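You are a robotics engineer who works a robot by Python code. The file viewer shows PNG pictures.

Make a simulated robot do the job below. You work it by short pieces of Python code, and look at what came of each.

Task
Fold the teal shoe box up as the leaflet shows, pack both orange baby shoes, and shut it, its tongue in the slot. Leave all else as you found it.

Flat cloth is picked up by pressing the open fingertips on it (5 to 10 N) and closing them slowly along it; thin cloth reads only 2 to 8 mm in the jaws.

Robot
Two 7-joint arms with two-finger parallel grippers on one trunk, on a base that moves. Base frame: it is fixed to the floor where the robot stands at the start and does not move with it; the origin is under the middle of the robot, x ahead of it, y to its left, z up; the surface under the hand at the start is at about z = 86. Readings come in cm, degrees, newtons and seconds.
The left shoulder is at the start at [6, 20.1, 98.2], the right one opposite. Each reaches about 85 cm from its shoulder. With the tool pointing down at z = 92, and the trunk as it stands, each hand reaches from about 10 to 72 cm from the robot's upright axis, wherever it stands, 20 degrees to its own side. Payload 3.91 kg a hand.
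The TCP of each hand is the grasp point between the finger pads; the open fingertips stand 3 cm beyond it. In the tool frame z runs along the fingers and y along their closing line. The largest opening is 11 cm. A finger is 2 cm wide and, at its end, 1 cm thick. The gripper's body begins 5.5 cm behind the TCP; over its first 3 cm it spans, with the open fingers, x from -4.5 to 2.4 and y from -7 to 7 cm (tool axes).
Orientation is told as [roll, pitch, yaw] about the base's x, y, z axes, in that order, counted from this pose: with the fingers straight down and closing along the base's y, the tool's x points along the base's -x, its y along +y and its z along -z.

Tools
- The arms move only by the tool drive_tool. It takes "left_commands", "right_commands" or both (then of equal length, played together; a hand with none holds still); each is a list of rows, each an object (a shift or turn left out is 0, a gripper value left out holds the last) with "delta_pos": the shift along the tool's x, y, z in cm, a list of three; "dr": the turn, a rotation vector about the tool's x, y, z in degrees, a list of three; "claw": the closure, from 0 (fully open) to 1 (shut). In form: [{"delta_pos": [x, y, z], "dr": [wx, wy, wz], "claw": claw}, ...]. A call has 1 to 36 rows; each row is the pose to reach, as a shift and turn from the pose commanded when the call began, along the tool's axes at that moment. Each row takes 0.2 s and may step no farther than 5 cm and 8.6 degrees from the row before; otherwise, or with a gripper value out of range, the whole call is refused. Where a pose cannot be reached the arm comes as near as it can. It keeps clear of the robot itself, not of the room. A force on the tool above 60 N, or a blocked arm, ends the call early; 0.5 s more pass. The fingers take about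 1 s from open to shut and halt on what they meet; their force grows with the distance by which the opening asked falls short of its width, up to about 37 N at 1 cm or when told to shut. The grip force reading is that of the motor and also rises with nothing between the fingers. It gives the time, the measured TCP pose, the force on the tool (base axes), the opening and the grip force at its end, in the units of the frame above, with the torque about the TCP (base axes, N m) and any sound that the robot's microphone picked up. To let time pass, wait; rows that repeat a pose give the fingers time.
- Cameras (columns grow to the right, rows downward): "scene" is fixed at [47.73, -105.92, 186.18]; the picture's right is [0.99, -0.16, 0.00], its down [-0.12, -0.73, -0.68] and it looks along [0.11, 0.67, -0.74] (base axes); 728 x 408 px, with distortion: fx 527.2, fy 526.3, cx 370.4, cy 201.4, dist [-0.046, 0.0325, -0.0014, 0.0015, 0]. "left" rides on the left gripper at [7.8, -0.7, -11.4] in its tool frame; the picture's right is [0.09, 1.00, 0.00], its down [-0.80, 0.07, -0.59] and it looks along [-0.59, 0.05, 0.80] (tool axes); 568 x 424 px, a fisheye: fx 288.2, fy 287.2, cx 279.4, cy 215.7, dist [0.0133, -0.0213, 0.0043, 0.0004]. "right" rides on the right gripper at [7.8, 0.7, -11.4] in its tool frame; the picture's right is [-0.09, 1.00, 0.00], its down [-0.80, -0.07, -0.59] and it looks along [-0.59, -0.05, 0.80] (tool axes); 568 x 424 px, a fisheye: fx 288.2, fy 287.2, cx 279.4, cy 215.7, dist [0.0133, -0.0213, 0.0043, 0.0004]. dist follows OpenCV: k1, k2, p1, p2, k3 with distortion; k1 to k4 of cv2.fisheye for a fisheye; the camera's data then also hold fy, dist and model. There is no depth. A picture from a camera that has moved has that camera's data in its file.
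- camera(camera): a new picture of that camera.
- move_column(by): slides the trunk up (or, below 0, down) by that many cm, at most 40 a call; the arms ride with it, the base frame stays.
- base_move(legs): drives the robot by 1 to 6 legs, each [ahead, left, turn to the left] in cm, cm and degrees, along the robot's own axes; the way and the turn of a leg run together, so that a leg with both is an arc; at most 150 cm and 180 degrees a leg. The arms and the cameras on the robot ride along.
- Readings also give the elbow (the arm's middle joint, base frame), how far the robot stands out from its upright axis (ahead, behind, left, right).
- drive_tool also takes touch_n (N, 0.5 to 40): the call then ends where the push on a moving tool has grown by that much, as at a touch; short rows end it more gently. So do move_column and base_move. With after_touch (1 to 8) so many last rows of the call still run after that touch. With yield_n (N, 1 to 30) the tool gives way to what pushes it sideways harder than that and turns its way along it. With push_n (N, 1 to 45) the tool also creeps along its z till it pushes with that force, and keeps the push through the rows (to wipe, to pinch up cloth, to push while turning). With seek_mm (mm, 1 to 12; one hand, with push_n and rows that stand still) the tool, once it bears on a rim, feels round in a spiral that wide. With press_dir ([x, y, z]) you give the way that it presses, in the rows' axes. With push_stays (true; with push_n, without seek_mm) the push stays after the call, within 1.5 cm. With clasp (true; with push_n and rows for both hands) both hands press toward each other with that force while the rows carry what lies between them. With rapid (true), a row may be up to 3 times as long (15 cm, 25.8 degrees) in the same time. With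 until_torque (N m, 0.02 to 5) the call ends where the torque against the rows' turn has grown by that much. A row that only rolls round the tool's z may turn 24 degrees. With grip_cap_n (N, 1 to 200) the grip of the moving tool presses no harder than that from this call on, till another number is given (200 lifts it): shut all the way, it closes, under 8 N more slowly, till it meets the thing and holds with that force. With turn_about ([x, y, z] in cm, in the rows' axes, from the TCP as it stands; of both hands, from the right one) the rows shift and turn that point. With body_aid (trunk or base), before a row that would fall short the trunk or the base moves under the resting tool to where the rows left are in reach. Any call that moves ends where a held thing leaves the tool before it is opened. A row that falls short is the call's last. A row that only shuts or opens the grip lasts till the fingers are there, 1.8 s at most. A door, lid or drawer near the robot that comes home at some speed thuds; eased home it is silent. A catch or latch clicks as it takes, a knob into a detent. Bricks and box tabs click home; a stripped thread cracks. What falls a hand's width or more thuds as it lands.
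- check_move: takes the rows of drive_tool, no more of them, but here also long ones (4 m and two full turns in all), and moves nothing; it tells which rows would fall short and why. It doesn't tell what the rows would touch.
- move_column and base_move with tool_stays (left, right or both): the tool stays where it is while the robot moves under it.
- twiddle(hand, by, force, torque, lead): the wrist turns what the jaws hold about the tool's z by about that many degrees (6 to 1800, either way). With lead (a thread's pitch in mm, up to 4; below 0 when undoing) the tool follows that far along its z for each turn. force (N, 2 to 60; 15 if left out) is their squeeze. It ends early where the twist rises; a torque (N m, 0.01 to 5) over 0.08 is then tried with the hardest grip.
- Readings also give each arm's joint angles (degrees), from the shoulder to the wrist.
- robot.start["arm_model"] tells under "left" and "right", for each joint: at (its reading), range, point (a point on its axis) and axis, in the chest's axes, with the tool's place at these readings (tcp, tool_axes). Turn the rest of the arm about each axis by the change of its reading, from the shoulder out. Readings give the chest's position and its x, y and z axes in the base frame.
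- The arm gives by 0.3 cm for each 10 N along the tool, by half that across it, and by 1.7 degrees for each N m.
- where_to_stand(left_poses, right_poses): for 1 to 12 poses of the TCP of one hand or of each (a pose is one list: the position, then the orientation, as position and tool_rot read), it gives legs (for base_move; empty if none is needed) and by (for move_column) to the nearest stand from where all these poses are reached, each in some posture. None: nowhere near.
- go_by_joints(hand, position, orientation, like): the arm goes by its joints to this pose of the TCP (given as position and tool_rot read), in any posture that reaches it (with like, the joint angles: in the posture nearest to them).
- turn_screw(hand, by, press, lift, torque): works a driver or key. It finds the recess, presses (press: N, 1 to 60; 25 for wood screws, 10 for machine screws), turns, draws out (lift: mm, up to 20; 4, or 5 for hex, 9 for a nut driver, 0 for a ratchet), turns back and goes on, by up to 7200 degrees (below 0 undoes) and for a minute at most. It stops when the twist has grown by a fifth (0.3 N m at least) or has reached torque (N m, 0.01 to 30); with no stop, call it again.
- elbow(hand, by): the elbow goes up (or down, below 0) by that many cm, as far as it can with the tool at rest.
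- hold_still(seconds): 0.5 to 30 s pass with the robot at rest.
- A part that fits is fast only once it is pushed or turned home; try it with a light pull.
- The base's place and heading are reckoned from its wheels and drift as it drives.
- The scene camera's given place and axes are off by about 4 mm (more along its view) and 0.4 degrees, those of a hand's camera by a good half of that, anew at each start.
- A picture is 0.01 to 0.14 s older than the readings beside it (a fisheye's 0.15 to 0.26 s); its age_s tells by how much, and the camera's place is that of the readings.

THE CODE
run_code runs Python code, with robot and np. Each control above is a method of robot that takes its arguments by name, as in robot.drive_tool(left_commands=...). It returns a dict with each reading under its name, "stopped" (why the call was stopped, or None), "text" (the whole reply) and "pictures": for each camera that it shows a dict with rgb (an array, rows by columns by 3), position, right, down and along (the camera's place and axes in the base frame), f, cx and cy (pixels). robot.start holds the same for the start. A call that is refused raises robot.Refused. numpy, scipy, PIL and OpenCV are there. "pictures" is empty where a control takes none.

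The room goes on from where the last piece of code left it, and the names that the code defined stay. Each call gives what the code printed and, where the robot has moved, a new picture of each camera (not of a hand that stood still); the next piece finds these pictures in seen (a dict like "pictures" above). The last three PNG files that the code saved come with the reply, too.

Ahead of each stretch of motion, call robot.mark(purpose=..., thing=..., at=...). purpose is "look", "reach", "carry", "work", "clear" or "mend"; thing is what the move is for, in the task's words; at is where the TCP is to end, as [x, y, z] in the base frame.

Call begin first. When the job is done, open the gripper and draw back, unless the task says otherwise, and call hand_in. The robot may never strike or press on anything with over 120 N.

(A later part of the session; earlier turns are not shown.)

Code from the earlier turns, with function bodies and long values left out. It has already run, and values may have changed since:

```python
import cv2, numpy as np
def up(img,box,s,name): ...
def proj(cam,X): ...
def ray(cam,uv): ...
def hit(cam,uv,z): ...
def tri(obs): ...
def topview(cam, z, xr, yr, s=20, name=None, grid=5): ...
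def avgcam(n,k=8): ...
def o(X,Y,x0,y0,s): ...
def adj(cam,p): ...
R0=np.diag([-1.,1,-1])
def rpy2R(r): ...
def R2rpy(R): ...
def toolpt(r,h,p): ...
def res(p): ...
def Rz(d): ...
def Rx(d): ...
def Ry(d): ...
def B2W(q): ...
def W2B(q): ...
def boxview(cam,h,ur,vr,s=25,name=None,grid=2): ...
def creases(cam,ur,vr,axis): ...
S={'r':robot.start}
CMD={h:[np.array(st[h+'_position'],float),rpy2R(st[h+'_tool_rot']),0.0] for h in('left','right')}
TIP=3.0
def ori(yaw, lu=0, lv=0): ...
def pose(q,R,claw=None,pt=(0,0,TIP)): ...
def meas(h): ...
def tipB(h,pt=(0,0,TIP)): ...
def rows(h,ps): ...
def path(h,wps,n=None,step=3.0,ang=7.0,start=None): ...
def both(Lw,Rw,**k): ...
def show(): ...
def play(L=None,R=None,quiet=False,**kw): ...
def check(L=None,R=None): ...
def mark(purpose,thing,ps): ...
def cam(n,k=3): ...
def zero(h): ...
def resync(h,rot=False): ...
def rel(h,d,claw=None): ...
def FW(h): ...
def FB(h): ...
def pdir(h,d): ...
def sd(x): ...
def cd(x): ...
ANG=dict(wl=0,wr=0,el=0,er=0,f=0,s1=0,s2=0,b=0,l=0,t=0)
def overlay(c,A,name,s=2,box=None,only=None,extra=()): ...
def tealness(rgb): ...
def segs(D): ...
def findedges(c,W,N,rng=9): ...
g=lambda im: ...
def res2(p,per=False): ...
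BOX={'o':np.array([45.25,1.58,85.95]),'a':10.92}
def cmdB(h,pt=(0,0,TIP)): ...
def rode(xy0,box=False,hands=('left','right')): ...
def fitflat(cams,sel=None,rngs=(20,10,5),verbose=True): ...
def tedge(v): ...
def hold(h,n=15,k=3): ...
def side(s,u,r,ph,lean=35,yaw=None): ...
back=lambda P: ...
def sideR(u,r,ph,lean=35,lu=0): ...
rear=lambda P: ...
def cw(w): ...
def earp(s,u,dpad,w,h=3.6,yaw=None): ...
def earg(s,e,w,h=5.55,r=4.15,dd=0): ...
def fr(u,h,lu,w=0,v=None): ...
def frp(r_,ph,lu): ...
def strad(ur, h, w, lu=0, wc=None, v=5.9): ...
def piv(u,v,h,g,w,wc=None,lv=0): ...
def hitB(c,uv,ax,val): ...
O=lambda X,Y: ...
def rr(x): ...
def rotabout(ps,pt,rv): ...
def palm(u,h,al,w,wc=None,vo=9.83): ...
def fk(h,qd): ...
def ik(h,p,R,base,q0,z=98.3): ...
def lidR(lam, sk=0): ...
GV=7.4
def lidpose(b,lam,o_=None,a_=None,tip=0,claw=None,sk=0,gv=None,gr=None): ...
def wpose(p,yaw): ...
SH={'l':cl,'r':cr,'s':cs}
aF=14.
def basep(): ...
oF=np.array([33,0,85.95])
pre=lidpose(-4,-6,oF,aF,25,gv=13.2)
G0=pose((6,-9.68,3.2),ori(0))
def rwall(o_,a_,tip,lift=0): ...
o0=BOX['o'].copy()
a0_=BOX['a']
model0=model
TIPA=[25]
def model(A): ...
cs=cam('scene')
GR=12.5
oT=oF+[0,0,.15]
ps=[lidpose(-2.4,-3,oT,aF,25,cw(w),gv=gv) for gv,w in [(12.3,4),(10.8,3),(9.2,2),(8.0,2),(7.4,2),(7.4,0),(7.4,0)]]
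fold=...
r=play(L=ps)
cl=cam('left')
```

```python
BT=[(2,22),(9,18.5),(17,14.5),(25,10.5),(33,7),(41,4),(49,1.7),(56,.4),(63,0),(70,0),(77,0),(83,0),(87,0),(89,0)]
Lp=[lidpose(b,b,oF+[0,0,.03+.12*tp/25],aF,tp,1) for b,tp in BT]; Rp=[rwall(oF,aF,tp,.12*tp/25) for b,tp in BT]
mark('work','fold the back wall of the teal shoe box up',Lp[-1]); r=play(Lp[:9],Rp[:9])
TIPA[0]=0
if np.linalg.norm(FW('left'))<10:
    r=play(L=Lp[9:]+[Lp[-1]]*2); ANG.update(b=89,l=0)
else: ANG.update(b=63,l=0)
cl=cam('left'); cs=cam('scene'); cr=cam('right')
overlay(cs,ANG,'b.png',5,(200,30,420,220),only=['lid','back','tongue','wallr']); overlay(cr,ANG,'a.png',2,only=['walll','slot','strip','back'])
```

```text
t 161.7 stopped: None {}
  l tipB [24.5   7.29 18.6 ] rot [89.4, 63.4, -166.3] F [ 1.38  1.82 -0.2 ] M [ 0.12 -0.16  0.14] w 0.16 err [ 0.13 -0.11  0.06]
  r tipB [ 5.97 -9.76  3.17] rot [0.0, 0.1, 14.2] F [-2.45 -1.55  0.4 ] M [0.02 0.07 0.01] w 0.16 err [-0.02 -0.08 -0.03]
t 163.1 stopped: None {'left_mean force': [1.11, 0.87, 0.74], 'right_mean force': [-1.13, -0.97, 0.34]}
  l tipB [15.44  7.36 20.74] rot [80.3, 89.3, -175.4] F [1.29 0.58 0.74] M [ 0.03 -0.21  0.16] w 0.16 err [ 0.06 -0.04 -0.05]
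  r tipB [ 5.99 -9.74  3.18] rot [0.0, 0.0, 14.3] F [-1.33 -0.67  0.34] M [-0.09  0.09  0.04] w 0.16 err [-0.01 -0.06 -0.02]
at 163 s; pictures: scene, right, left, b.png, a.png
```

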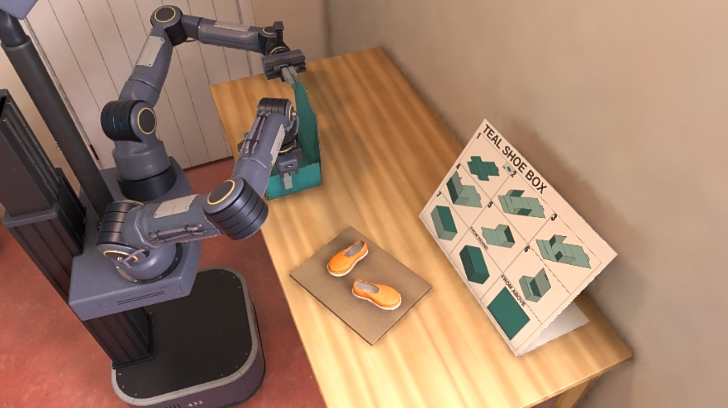

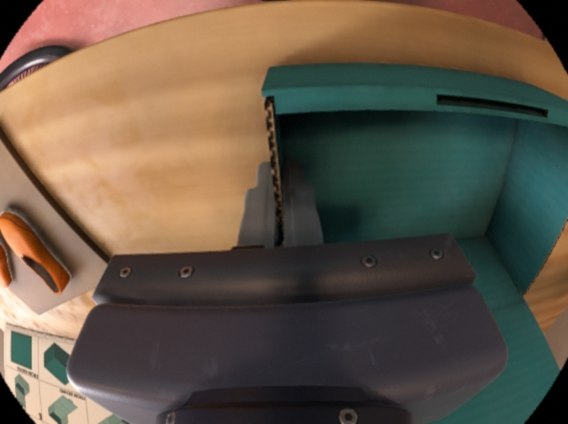

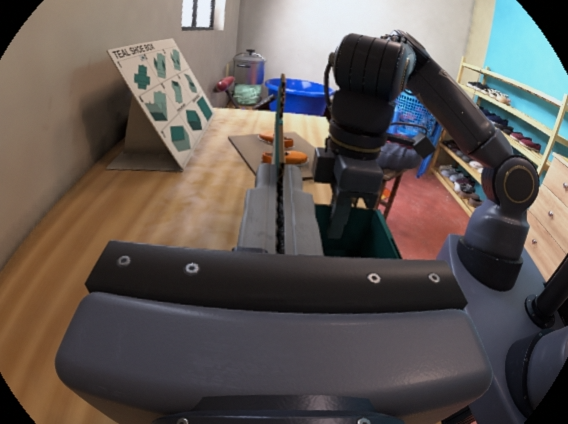

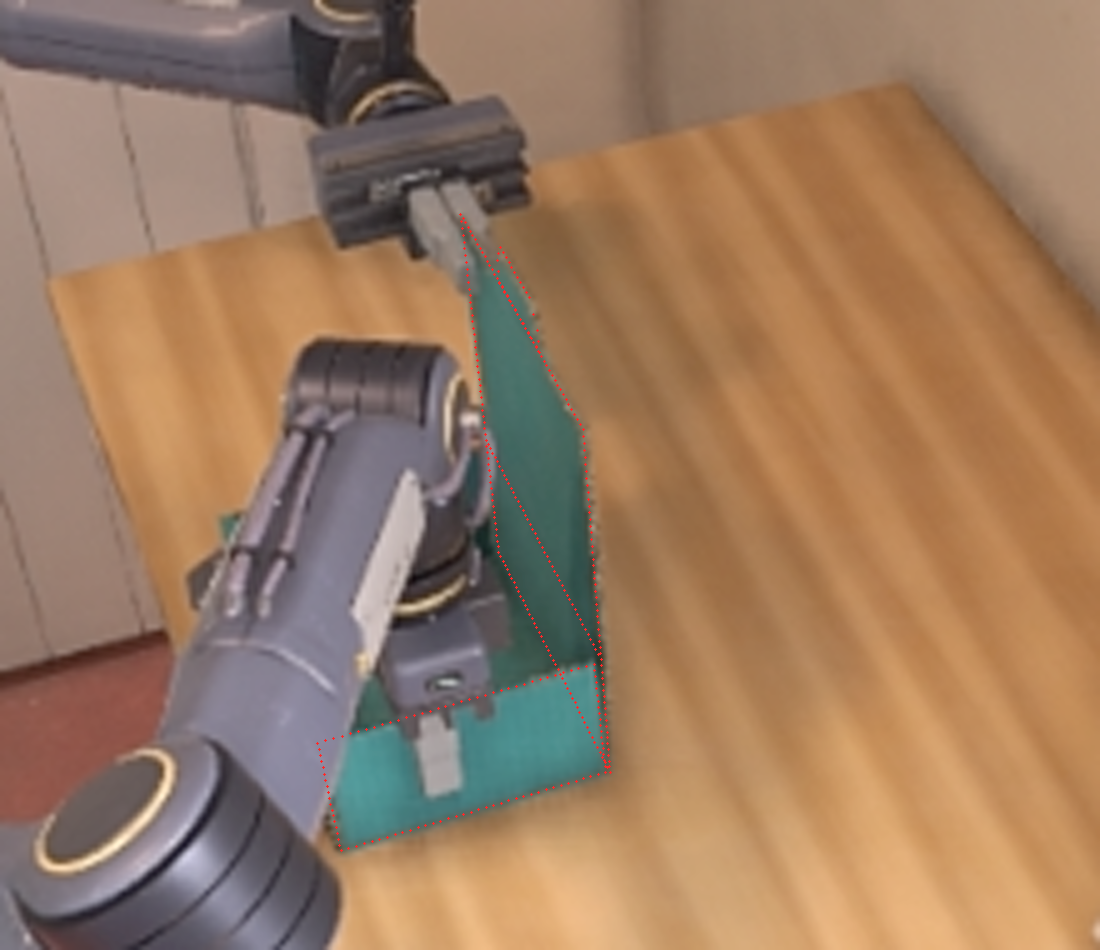

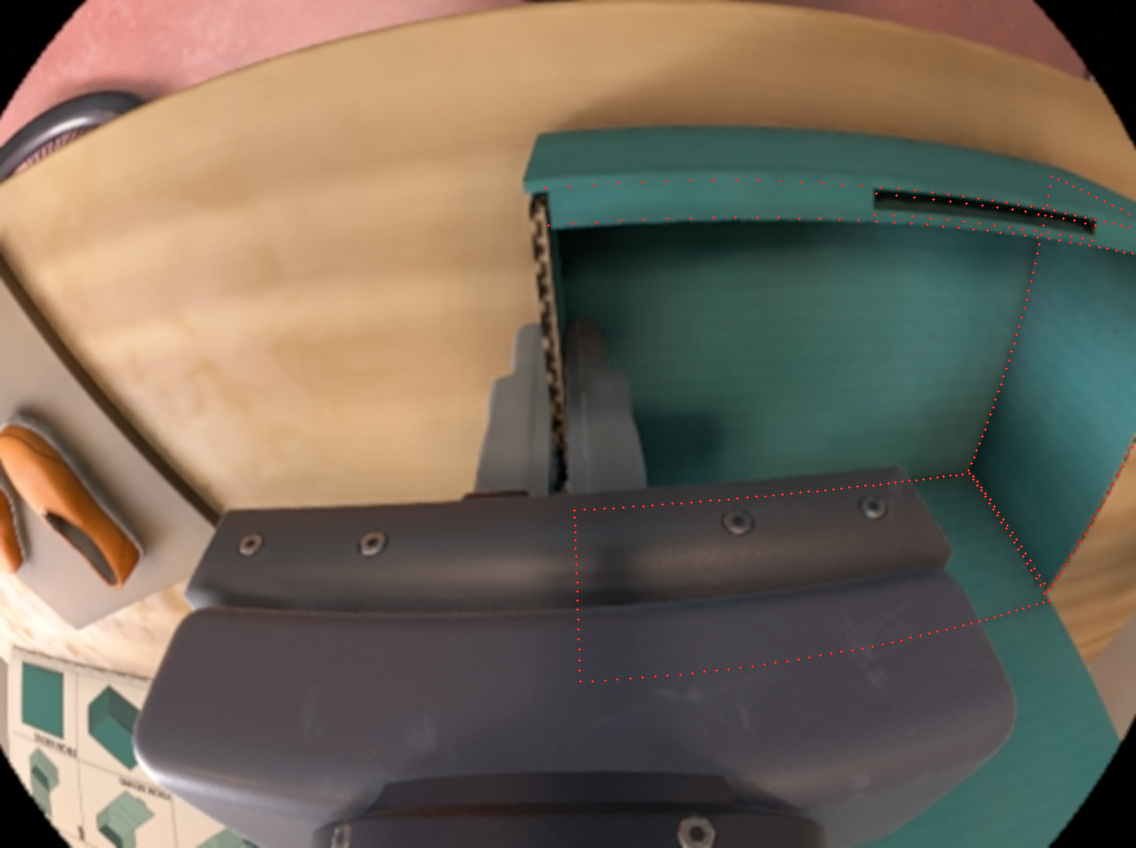

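```python
Lp=[lidpose(b,90,oF,aF,0,1) for b in (85,79,74,72)]
Rp=[list(CMD['right'])]*3+[rel('right',(0,0,0),cw(3))]
mark('clear','right side wall of the teal shoe box',Rp[-1]); r=play(Lp,Rp,quiet=True)
uc,hc=15+8.12*cd(72),.15+8.12*sd(72)+14.6
RT=ori(0,0,-50); P1=(1,-1,3)
def tg(du,dh,v=0): return pose((uc+du,v,hc+dh),RT,1,P1)
a0=[rel('right',(0,0,z),cw(3)) for z in (0.3,1.8,3.8,6)]
ps=a0+path('right',[pose((9,-12,17),ori(0,0,-18),1),pose((14,-11.5,24.8),ori(0,0,-38),1),tg(1.3,2.9,-7),tg(1.0,1.8,-0.5)],start=a0[-1],step=2.8)
push=[tg(*a) for a in [(.2,1.7),(-.7,1.5),(-1.5,1.15),(-2.3,.85),(-3.1,.5),(-3.6,.1),(-3.75,-.35),(-3.75,-.35)]]
check(R=ps+push)
mark('reach','tongue of the teal shoe box',ps[-1]); r=play(R=ps)
ANG.update(b=72,l=18)
cl=cam('left'); cs=cam('scene'); cr=cam('right')
print(tipB('right',P1),tipB('left',(14.6-GR,0,3+GV)),uc,hc)
overlay(cs,ANG,'b.png',5,(200,30,420,220),only=['lid','back','tongue','wallr']); overlay(cr,ANG,'a.png',2,only=['lid','tongue','slot','strip']); overlay(cl,ANG,'c.png',5,(180,20,380,200),only=['lid','tongue'],extra=[tipB('right',P1)])
```

```text
every row is in reach
t 168.3 stopped: None {}
  l tipB [17.53  7.21 20.5 ] rot [102.9, 89.7, -153.0] F [-0.95  0.34  2.9 ] M [ 0.05  0.2  -0.07] w 0.16 err [ 0.01 -0.19  0.13]
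  r tipB [19.49 -0.03 25.13] rot [49.9, 0.1, 13.9] F [-0.65 -0.15 -1.1 ] M [-0.01 -0.06 -0.03] w 0.01 err [-0.02 -0.17  0.09]
[18.48 -0.67 24.36] [17.55 -0.18 22.61] 17.509217994324572 22.472578912316646
at 168 s; pictures: scene, right, left, b.png, a.png, c.png
```

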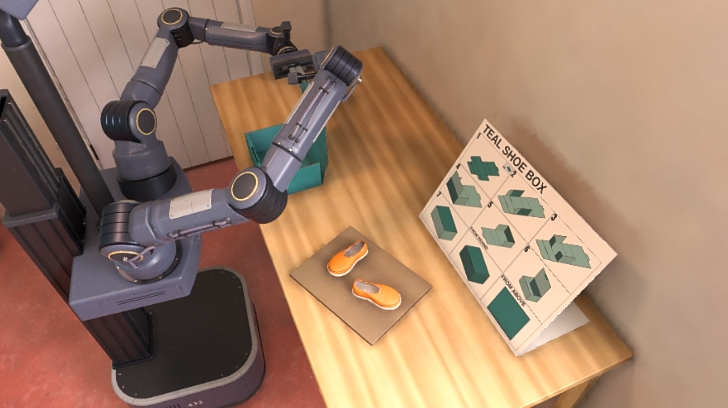

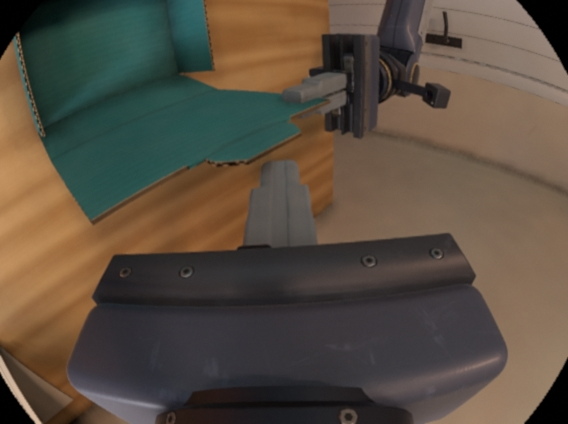

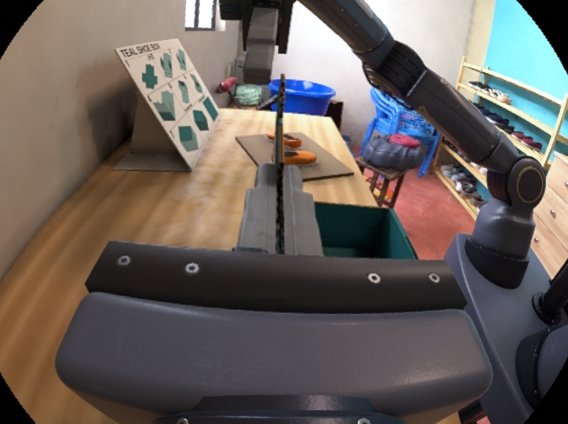

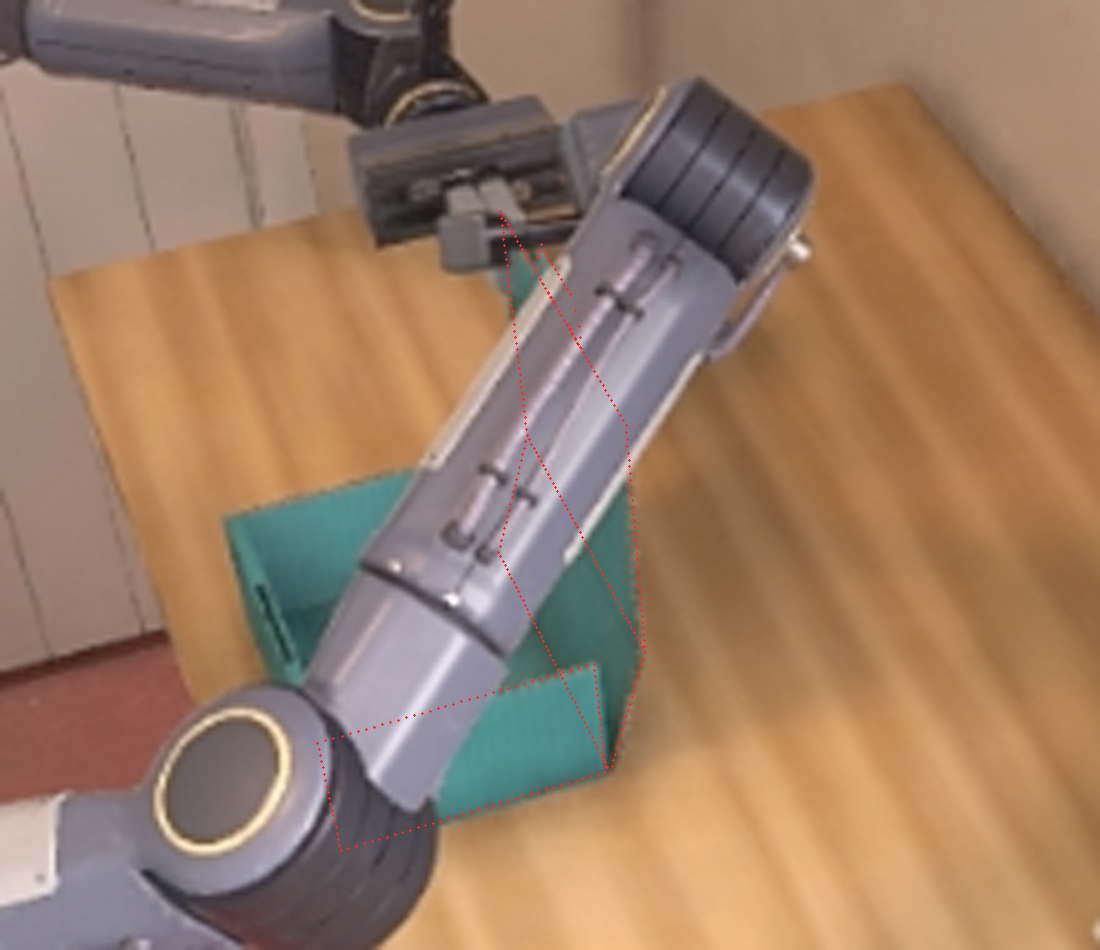

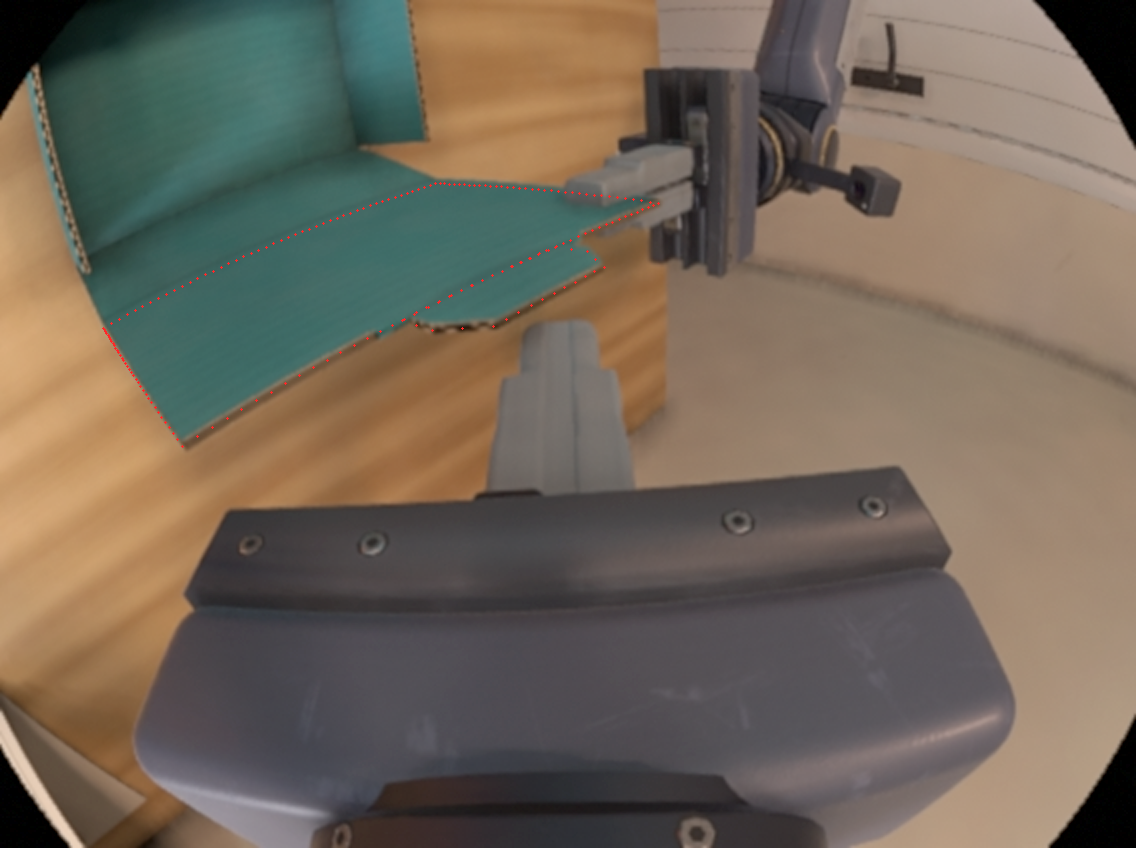

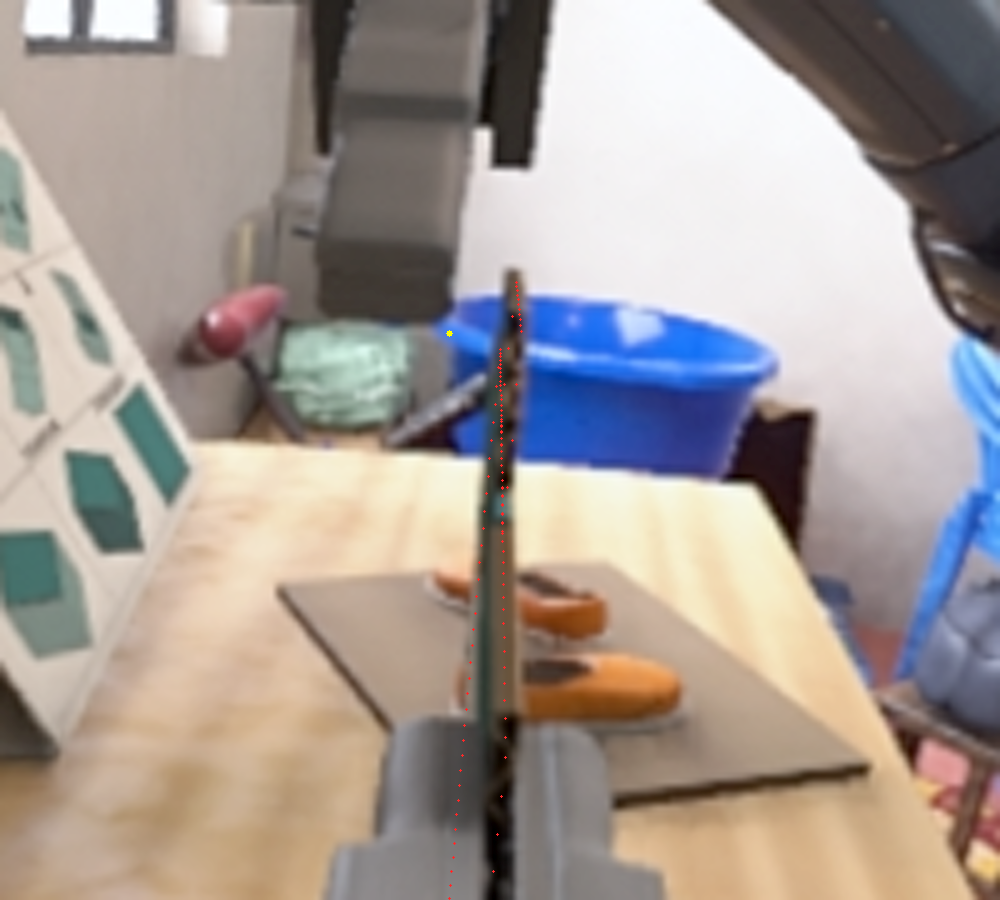

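```python
SH['l2']=cl
push=[tg(*a) for a in [(.2,1.5),(-.7,1.3),(-1.5,.95),(-2.3,.6),(-3.1,.25),(-3.6,-.15),(-3.75,-.6),(-3.75,-.6)]]
mark('work','fold the tongue of the teal shoe box',push[-1]); r=play(R=push,touch_n=8)
cl=cam('left'); cr=cam('right'); SH['l3']=cl
overlay(cl,{**ANG,'t':100},'c.png',5,(200,20,400,200),only=['tongue'],extra=[tipB('right',P1)])
up(SH['s']['rgb'],(315,230,415,320),10,'a.png'); up(SH['l']['rgb'],(490,225,568,305),10,'b.png')
```

```text
t 171.1 stopped: None {}
  l tipB [17.52  7.21 20.39] rot [119.8, 89.8, -136.5] F [-1.02 -1.19  2.8 ] M [ 0.02  0.1  -0.12] w 0.16 err [ 0.02 -0.19  0.01]
  r tipB [14.66  0.62 22.76] rot [50.0, -0.1, 13.6] F [0.44 0.51 2.6 ] M [ 0.06 -0.01 -0.03] w 0.01 err [-0.12 -0.03  0.12]
at 171 s; pictures: scene, right, left, c.png, a.png, b.png
```

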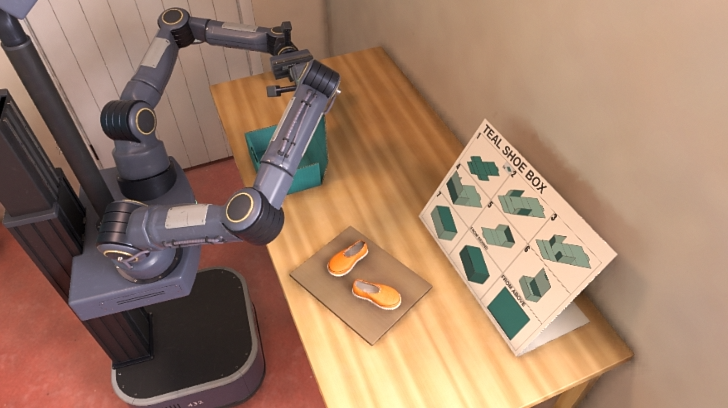

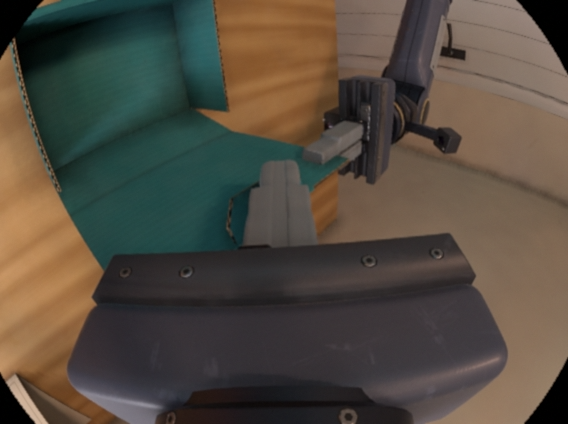

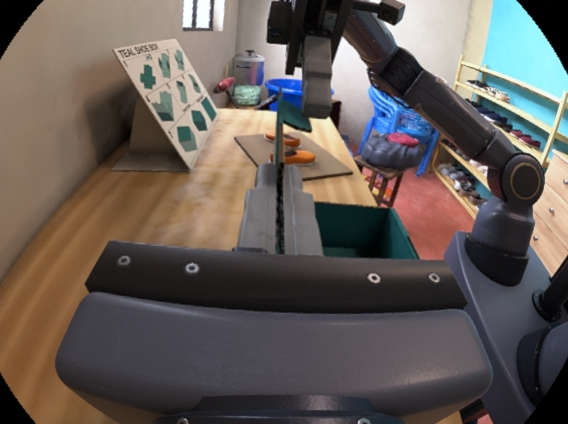

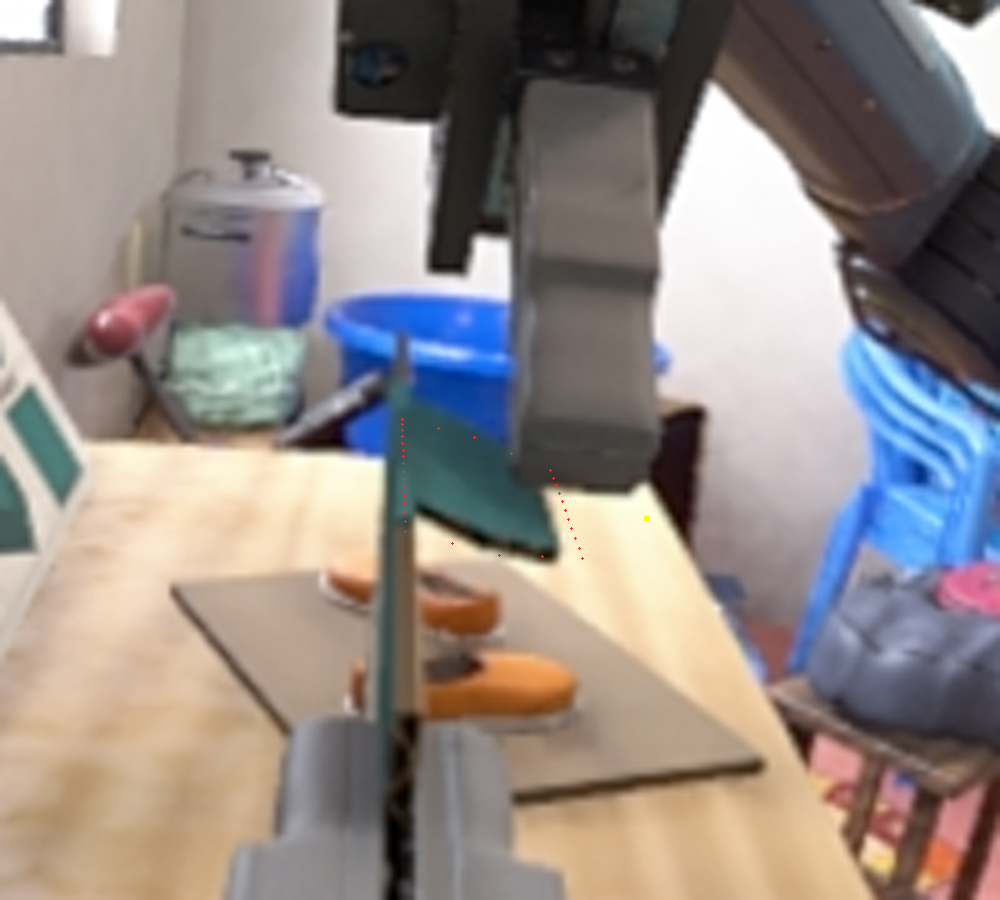

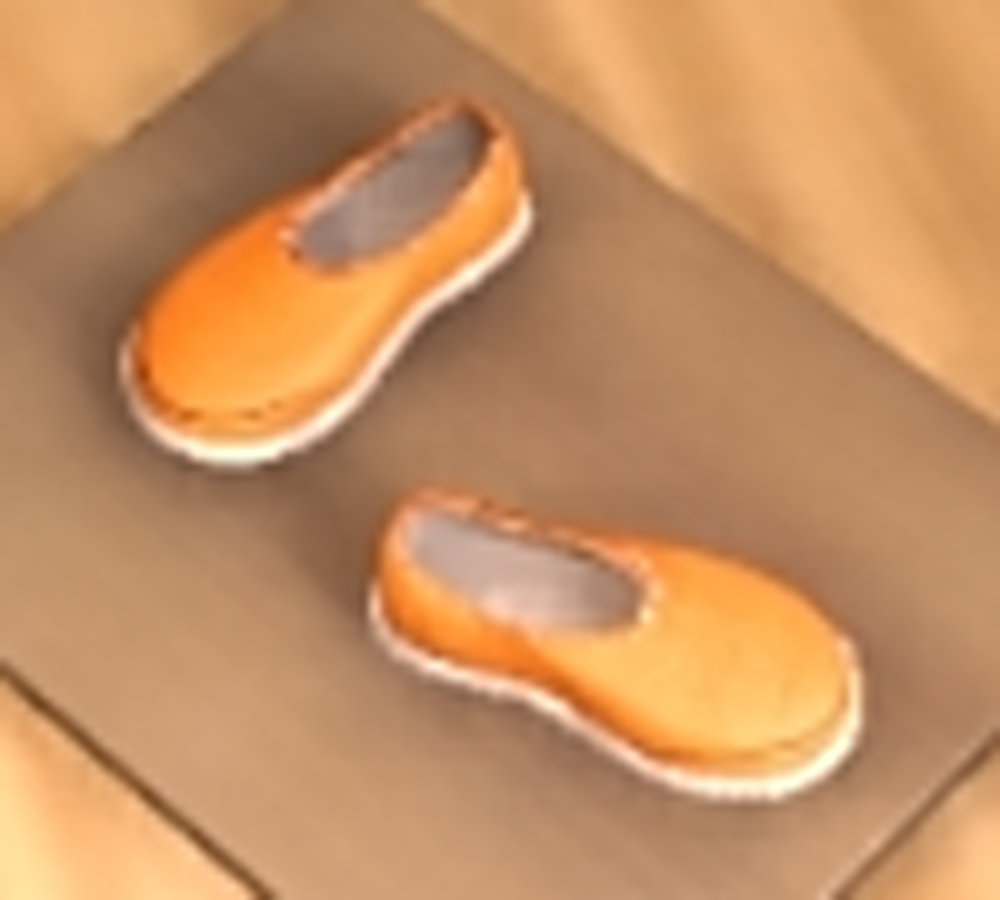

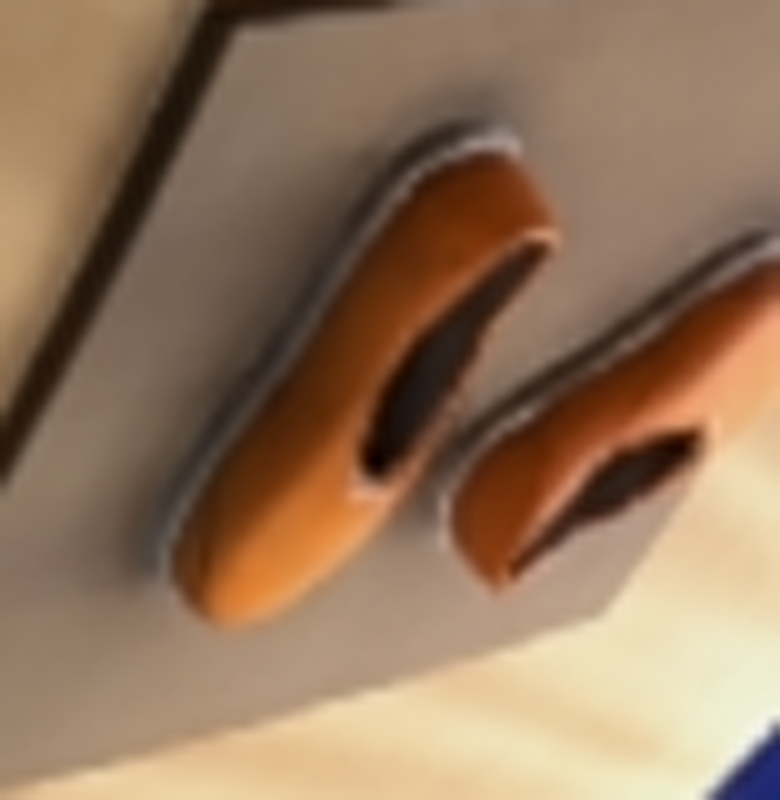

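```python
Os=lambda X,Y:o(X,Y,315,230,10); Ol=lambda X,Y:o(X,Y,490,225,10)
for nm,a,b in [('h1',(468,100),(553,237)),('t1',(293,250),(367,490)),('h2',(410,500),(503,585)),('t2',(650,605),(703,432))]:
    print(nm,*tri([(SH['s'],Os(*a)),(SH['l'],Ol(*b))]))
print(tri([(SH['s'],np.array([350.3,225.8])),(SH['l'],Ol(238,28))]))
topview(SH['s'],87.0,(44,68),(-50,-24),36,'a.png',grid=2); topview(SH['l'],87.0,(44,68),(-50,-24),36,'b.png',grid=2)
for uv in [(485,118),(617.5,253.5)]:
    print(hit(SH['s'],uv,110),hit(SH['s'],uv,120))
print(tri([(SH['s'],np.array([485,118.])),(SH['l3'],np.array([115,48.]))]),tri([(SH['s'],np.array([617.5,253.5])),(SH['l3'],np.array([179,38.]))]))
```

```text
h1 [ 57.6  -29.02  89.59] [array([ 1.3, -0.3]), array([-1.4,  1.1])]
t1 [ 52.8  -32.44  89.18] [array([ 0.2, -0. ]), array([-0.2,  0.1])]
h2 [ 54.2  -39.94  89.57] [array([-1. ,  0.2]), array([ 0.9, -0.7])]
t2 [ 59.24 -43.06  88.98] [array([ 0.1, -0. ]), array([-0. ,  0.1])]
(array([ 55.53, -21.94,  86.55]), [array([-0., -0.]), array([ 0., -0.])])
[ 88.4  -14.55 110.  ] [ 83.05 -26.56 120.  ]
[100.25 -55.89 110.  ] [ 93.33 -62.43 120.  ]
(array([ 87.13, -17.52, 112.67]), [array([ 0.4, -0.7]), array([0.6, 0.6])]) (array([ 98.17, -57.84, 112.86]), [array([-0.3,  0.5]), array([-0.2, -0.2])])
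at 171 s; pictures: a.png, b.png
```

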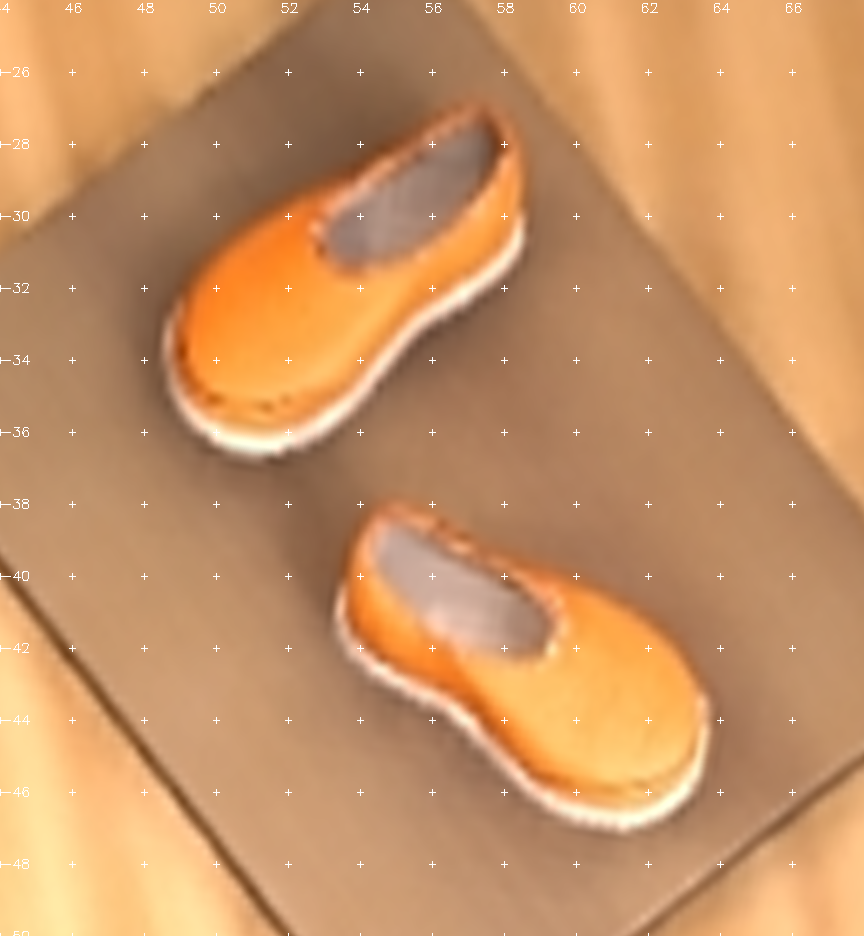

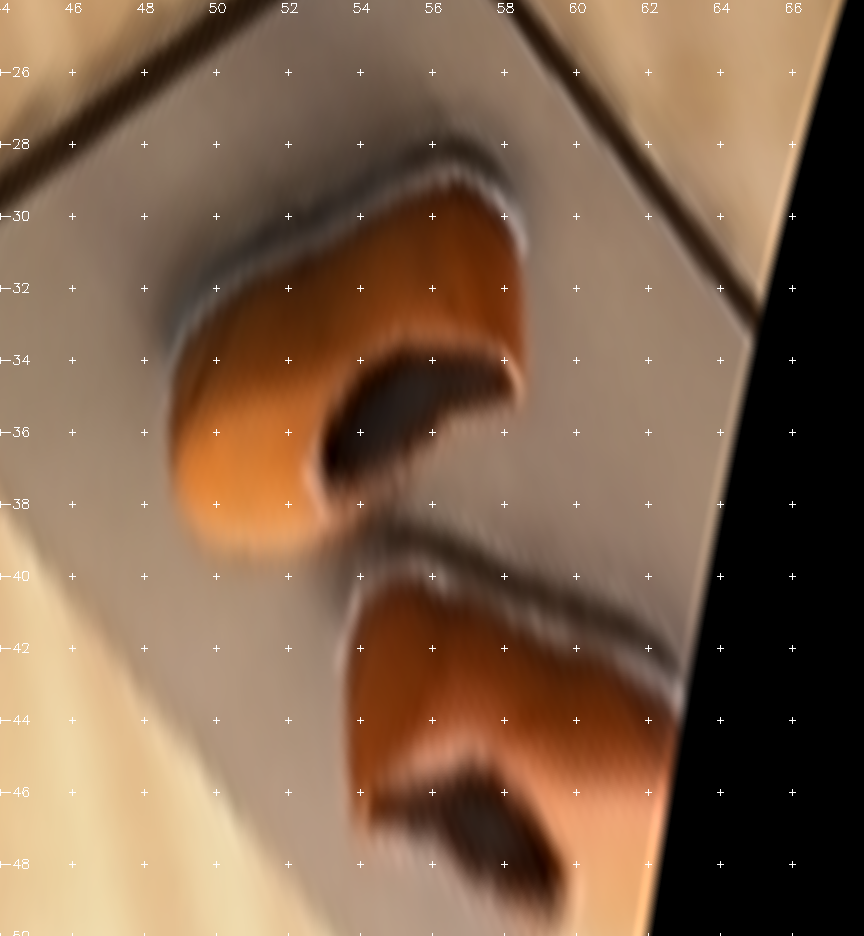

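```python
def shp(xy,z,yaw,w):
    R=Rz(yaw)@Ry(-8)@R0; return [np.array([xy[0],xy[1],z])-R@[0,0,TIP],R,cw(w)]
S1=(53.75,-32.3); Y1=33.8; S2=(58.3,-42.85); Y2=-31
a0=[tg(-3.7,0.3),tg(-3.6,1.6),tg(-3.8,2.6,-1.2)]
ps=a0+path('right',[pose((13,-12,24.5),ori(4,-2,-34),cw(7.5)),shp((52.5,-28.5),99,30,7.5),shp(S1,92,Y1,7.5)],start=a0[-1],step=3)
check(R=ps)
mark('reach','first orange baby shoe',shp(S1,87.3,Y1,7.5)); r=play(R=ps)
cr=cam('right'); cl=cam('left')
topview(cr,87.2,(44,68),(-50,-24),36,'a.png',grid=2)
overlay(cl,{**ANG,'t':52},'c.png',5,(200,20,400,200),only=['tongue'])
```

```text
every row is in reach
t 175.1 stopped: None {}
  l tipB [17.52  7.21 20.4 ] rot [110.5, 89.8, -145.5] F [-0.15  1.07  3.2 ] M [-0.    0.12 -0.05] w 0.16 err [ 0.01 -0.19  0.03]
  r tipB [ 12.31 -36.36   5.81] rot [-0.1, -8.1, 33.6] F [-0.12 -0.07  0.5 ] M [ 0.   -0.02 -0.03] w 7.47 err [-0.01  0.01 -0.24]
at 175 s; pictures: scene, right, left, a.png, c.png
```

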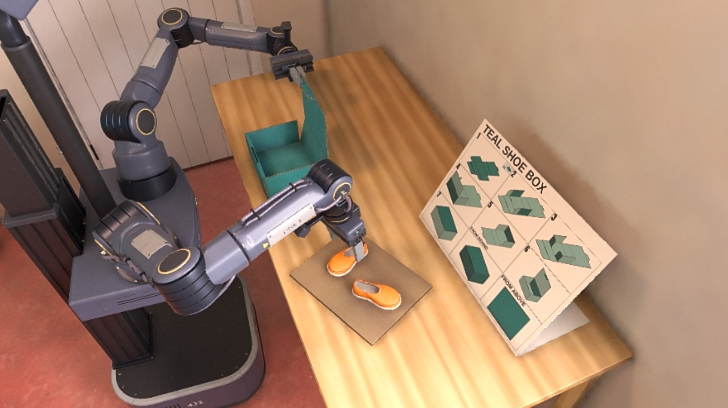

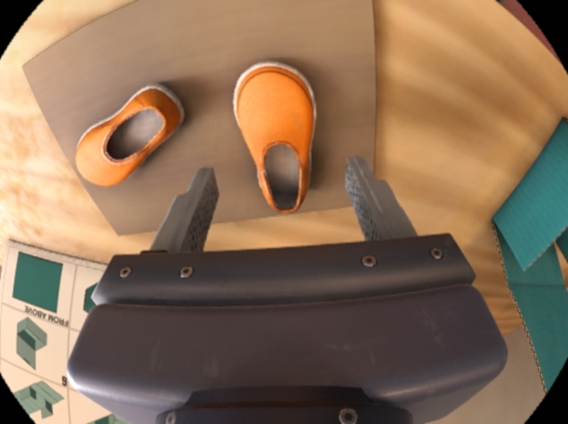

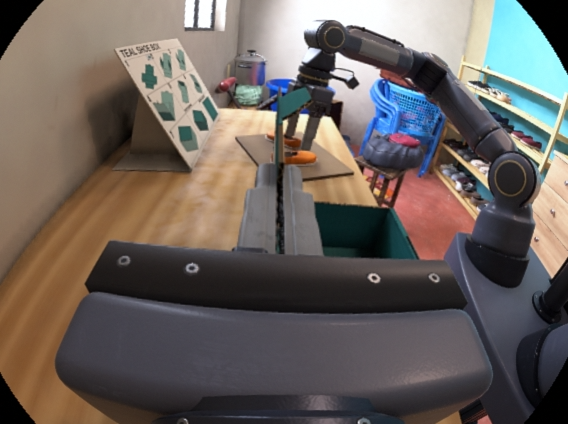

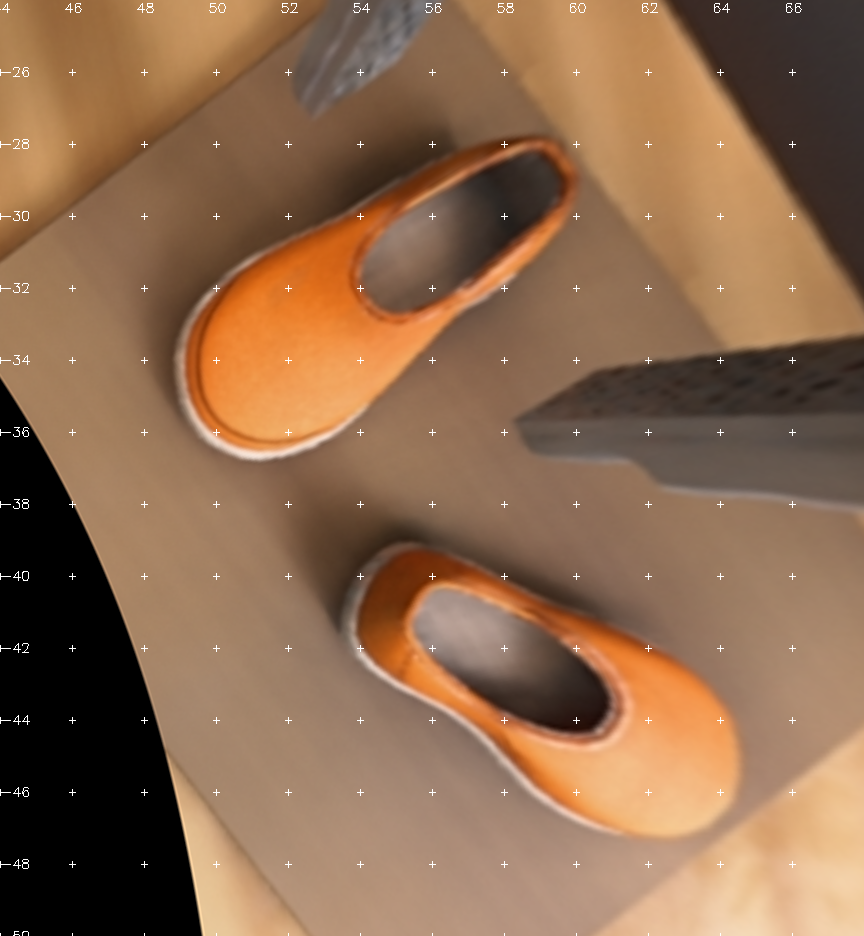

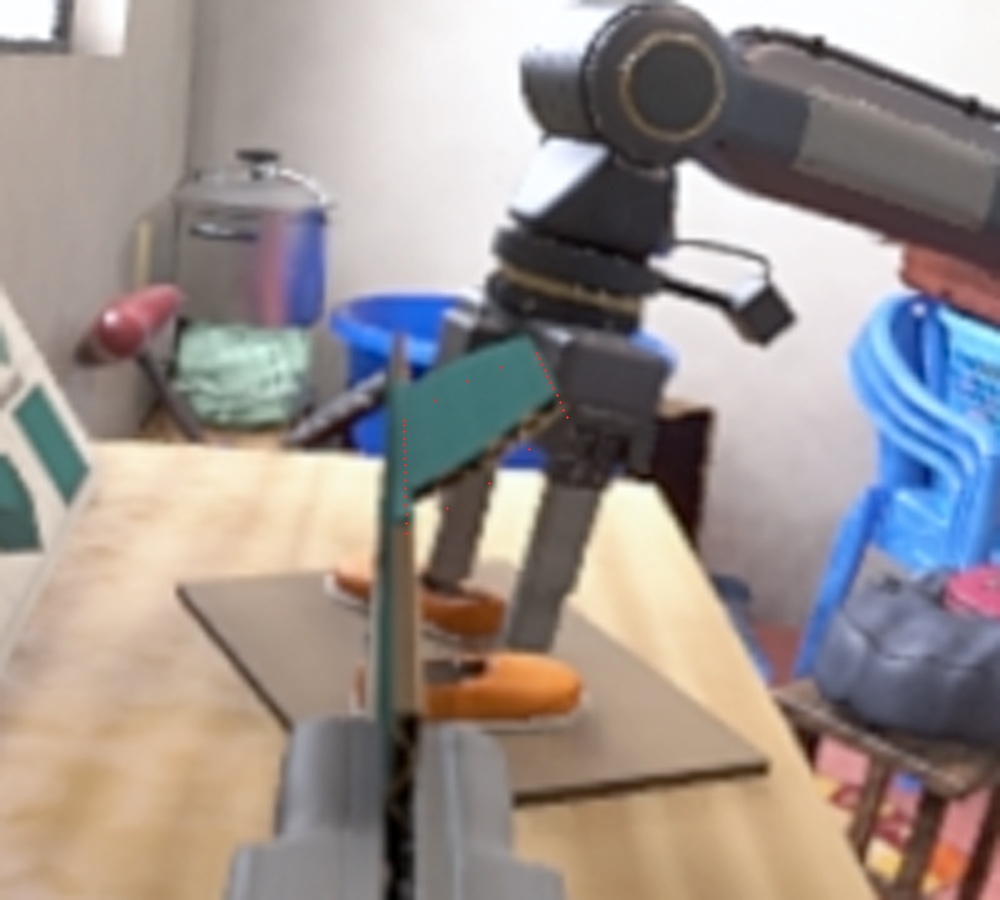

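```python
CMD['right'][:2]=meas('right')
S1=(53.85,-32.4); Y1=35; S2=(58.55,-43.0); Y2=-33
ps=[shp(S1,z,Y1,w) for z,w in [(90.5,7),(89,7),(87.8,6.5),(87.2,6.5)]]+[shp(S1,87.2,Y1,0)]*2
mark('reach','first orange baby shoe',ps[-1]); r=play(R=ps,grip_cap_n=14); print(r['right_grip_force'])
def inbox(u,v,h,w): 
    p=B2W((u,v,h)); return shp(p[:2],p[2],BOX['a'],w)
if r['right_grip_force']>8 and r['right_grip_width']>2:
    ps=path('right',[shp((53.3,-32),92,Y1-1,0),shp((49.5,-25),97.5,28,0),inbox(7.7,-8,12,0),inbox(7.7,3.4,10.5,0)],step=2.8)
    mark('carry','first orange baby shoe',inbox(7.7,4.2,0.9,0)); r=play(R=ps)
cr=cam('right'); overlay(cr,{**ANG,'t':52},'a.png',2,only=['walll','wallr','slot','strip','bottom'])
```

```text
t 178.3 stopped: None {'left_mean force': [-0.23, 0.36, 2.66], 'right_mean force': [0.12, 0.04, 0.11]}
  l tipB [17.52  7.21 20.4 ] rot [112.1, 89.8, -143.9] F [-0.14  0.4   2.66] M [0.01 0.17 0.  ] w 0.16 err [ 0.01 -0.19  0.03]
  r tipB [ 12.36 -36.48   1.48] rot [0.0, -7.9, 35.1] F [0.13 0.01 0.11] M [ 0.02 -0.    0.02] w 4.99 err [-0.03  0.01  0.23]
11.5
t 182.4 stopped: None {}
  l tipB [17.54  7.26 20.4 ] rot [136.6, 89.7, -119.3] F [ 0.73 -0.8   2.3 ] M [-0.09  0.13  0.01] w 0.16 err [ 0.02 -0.14  0.02]
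  r tipB [ 7.57  3.43 10.65] rot [0.3, -8.0, 14.0] F [ 0.39  0.32 -0.9 ] M [-0.01  0.05  0.03] w 4.99 err [-0.13  0.01  0.15]
at 182 s; pictures: scene, right, left, a.png
```

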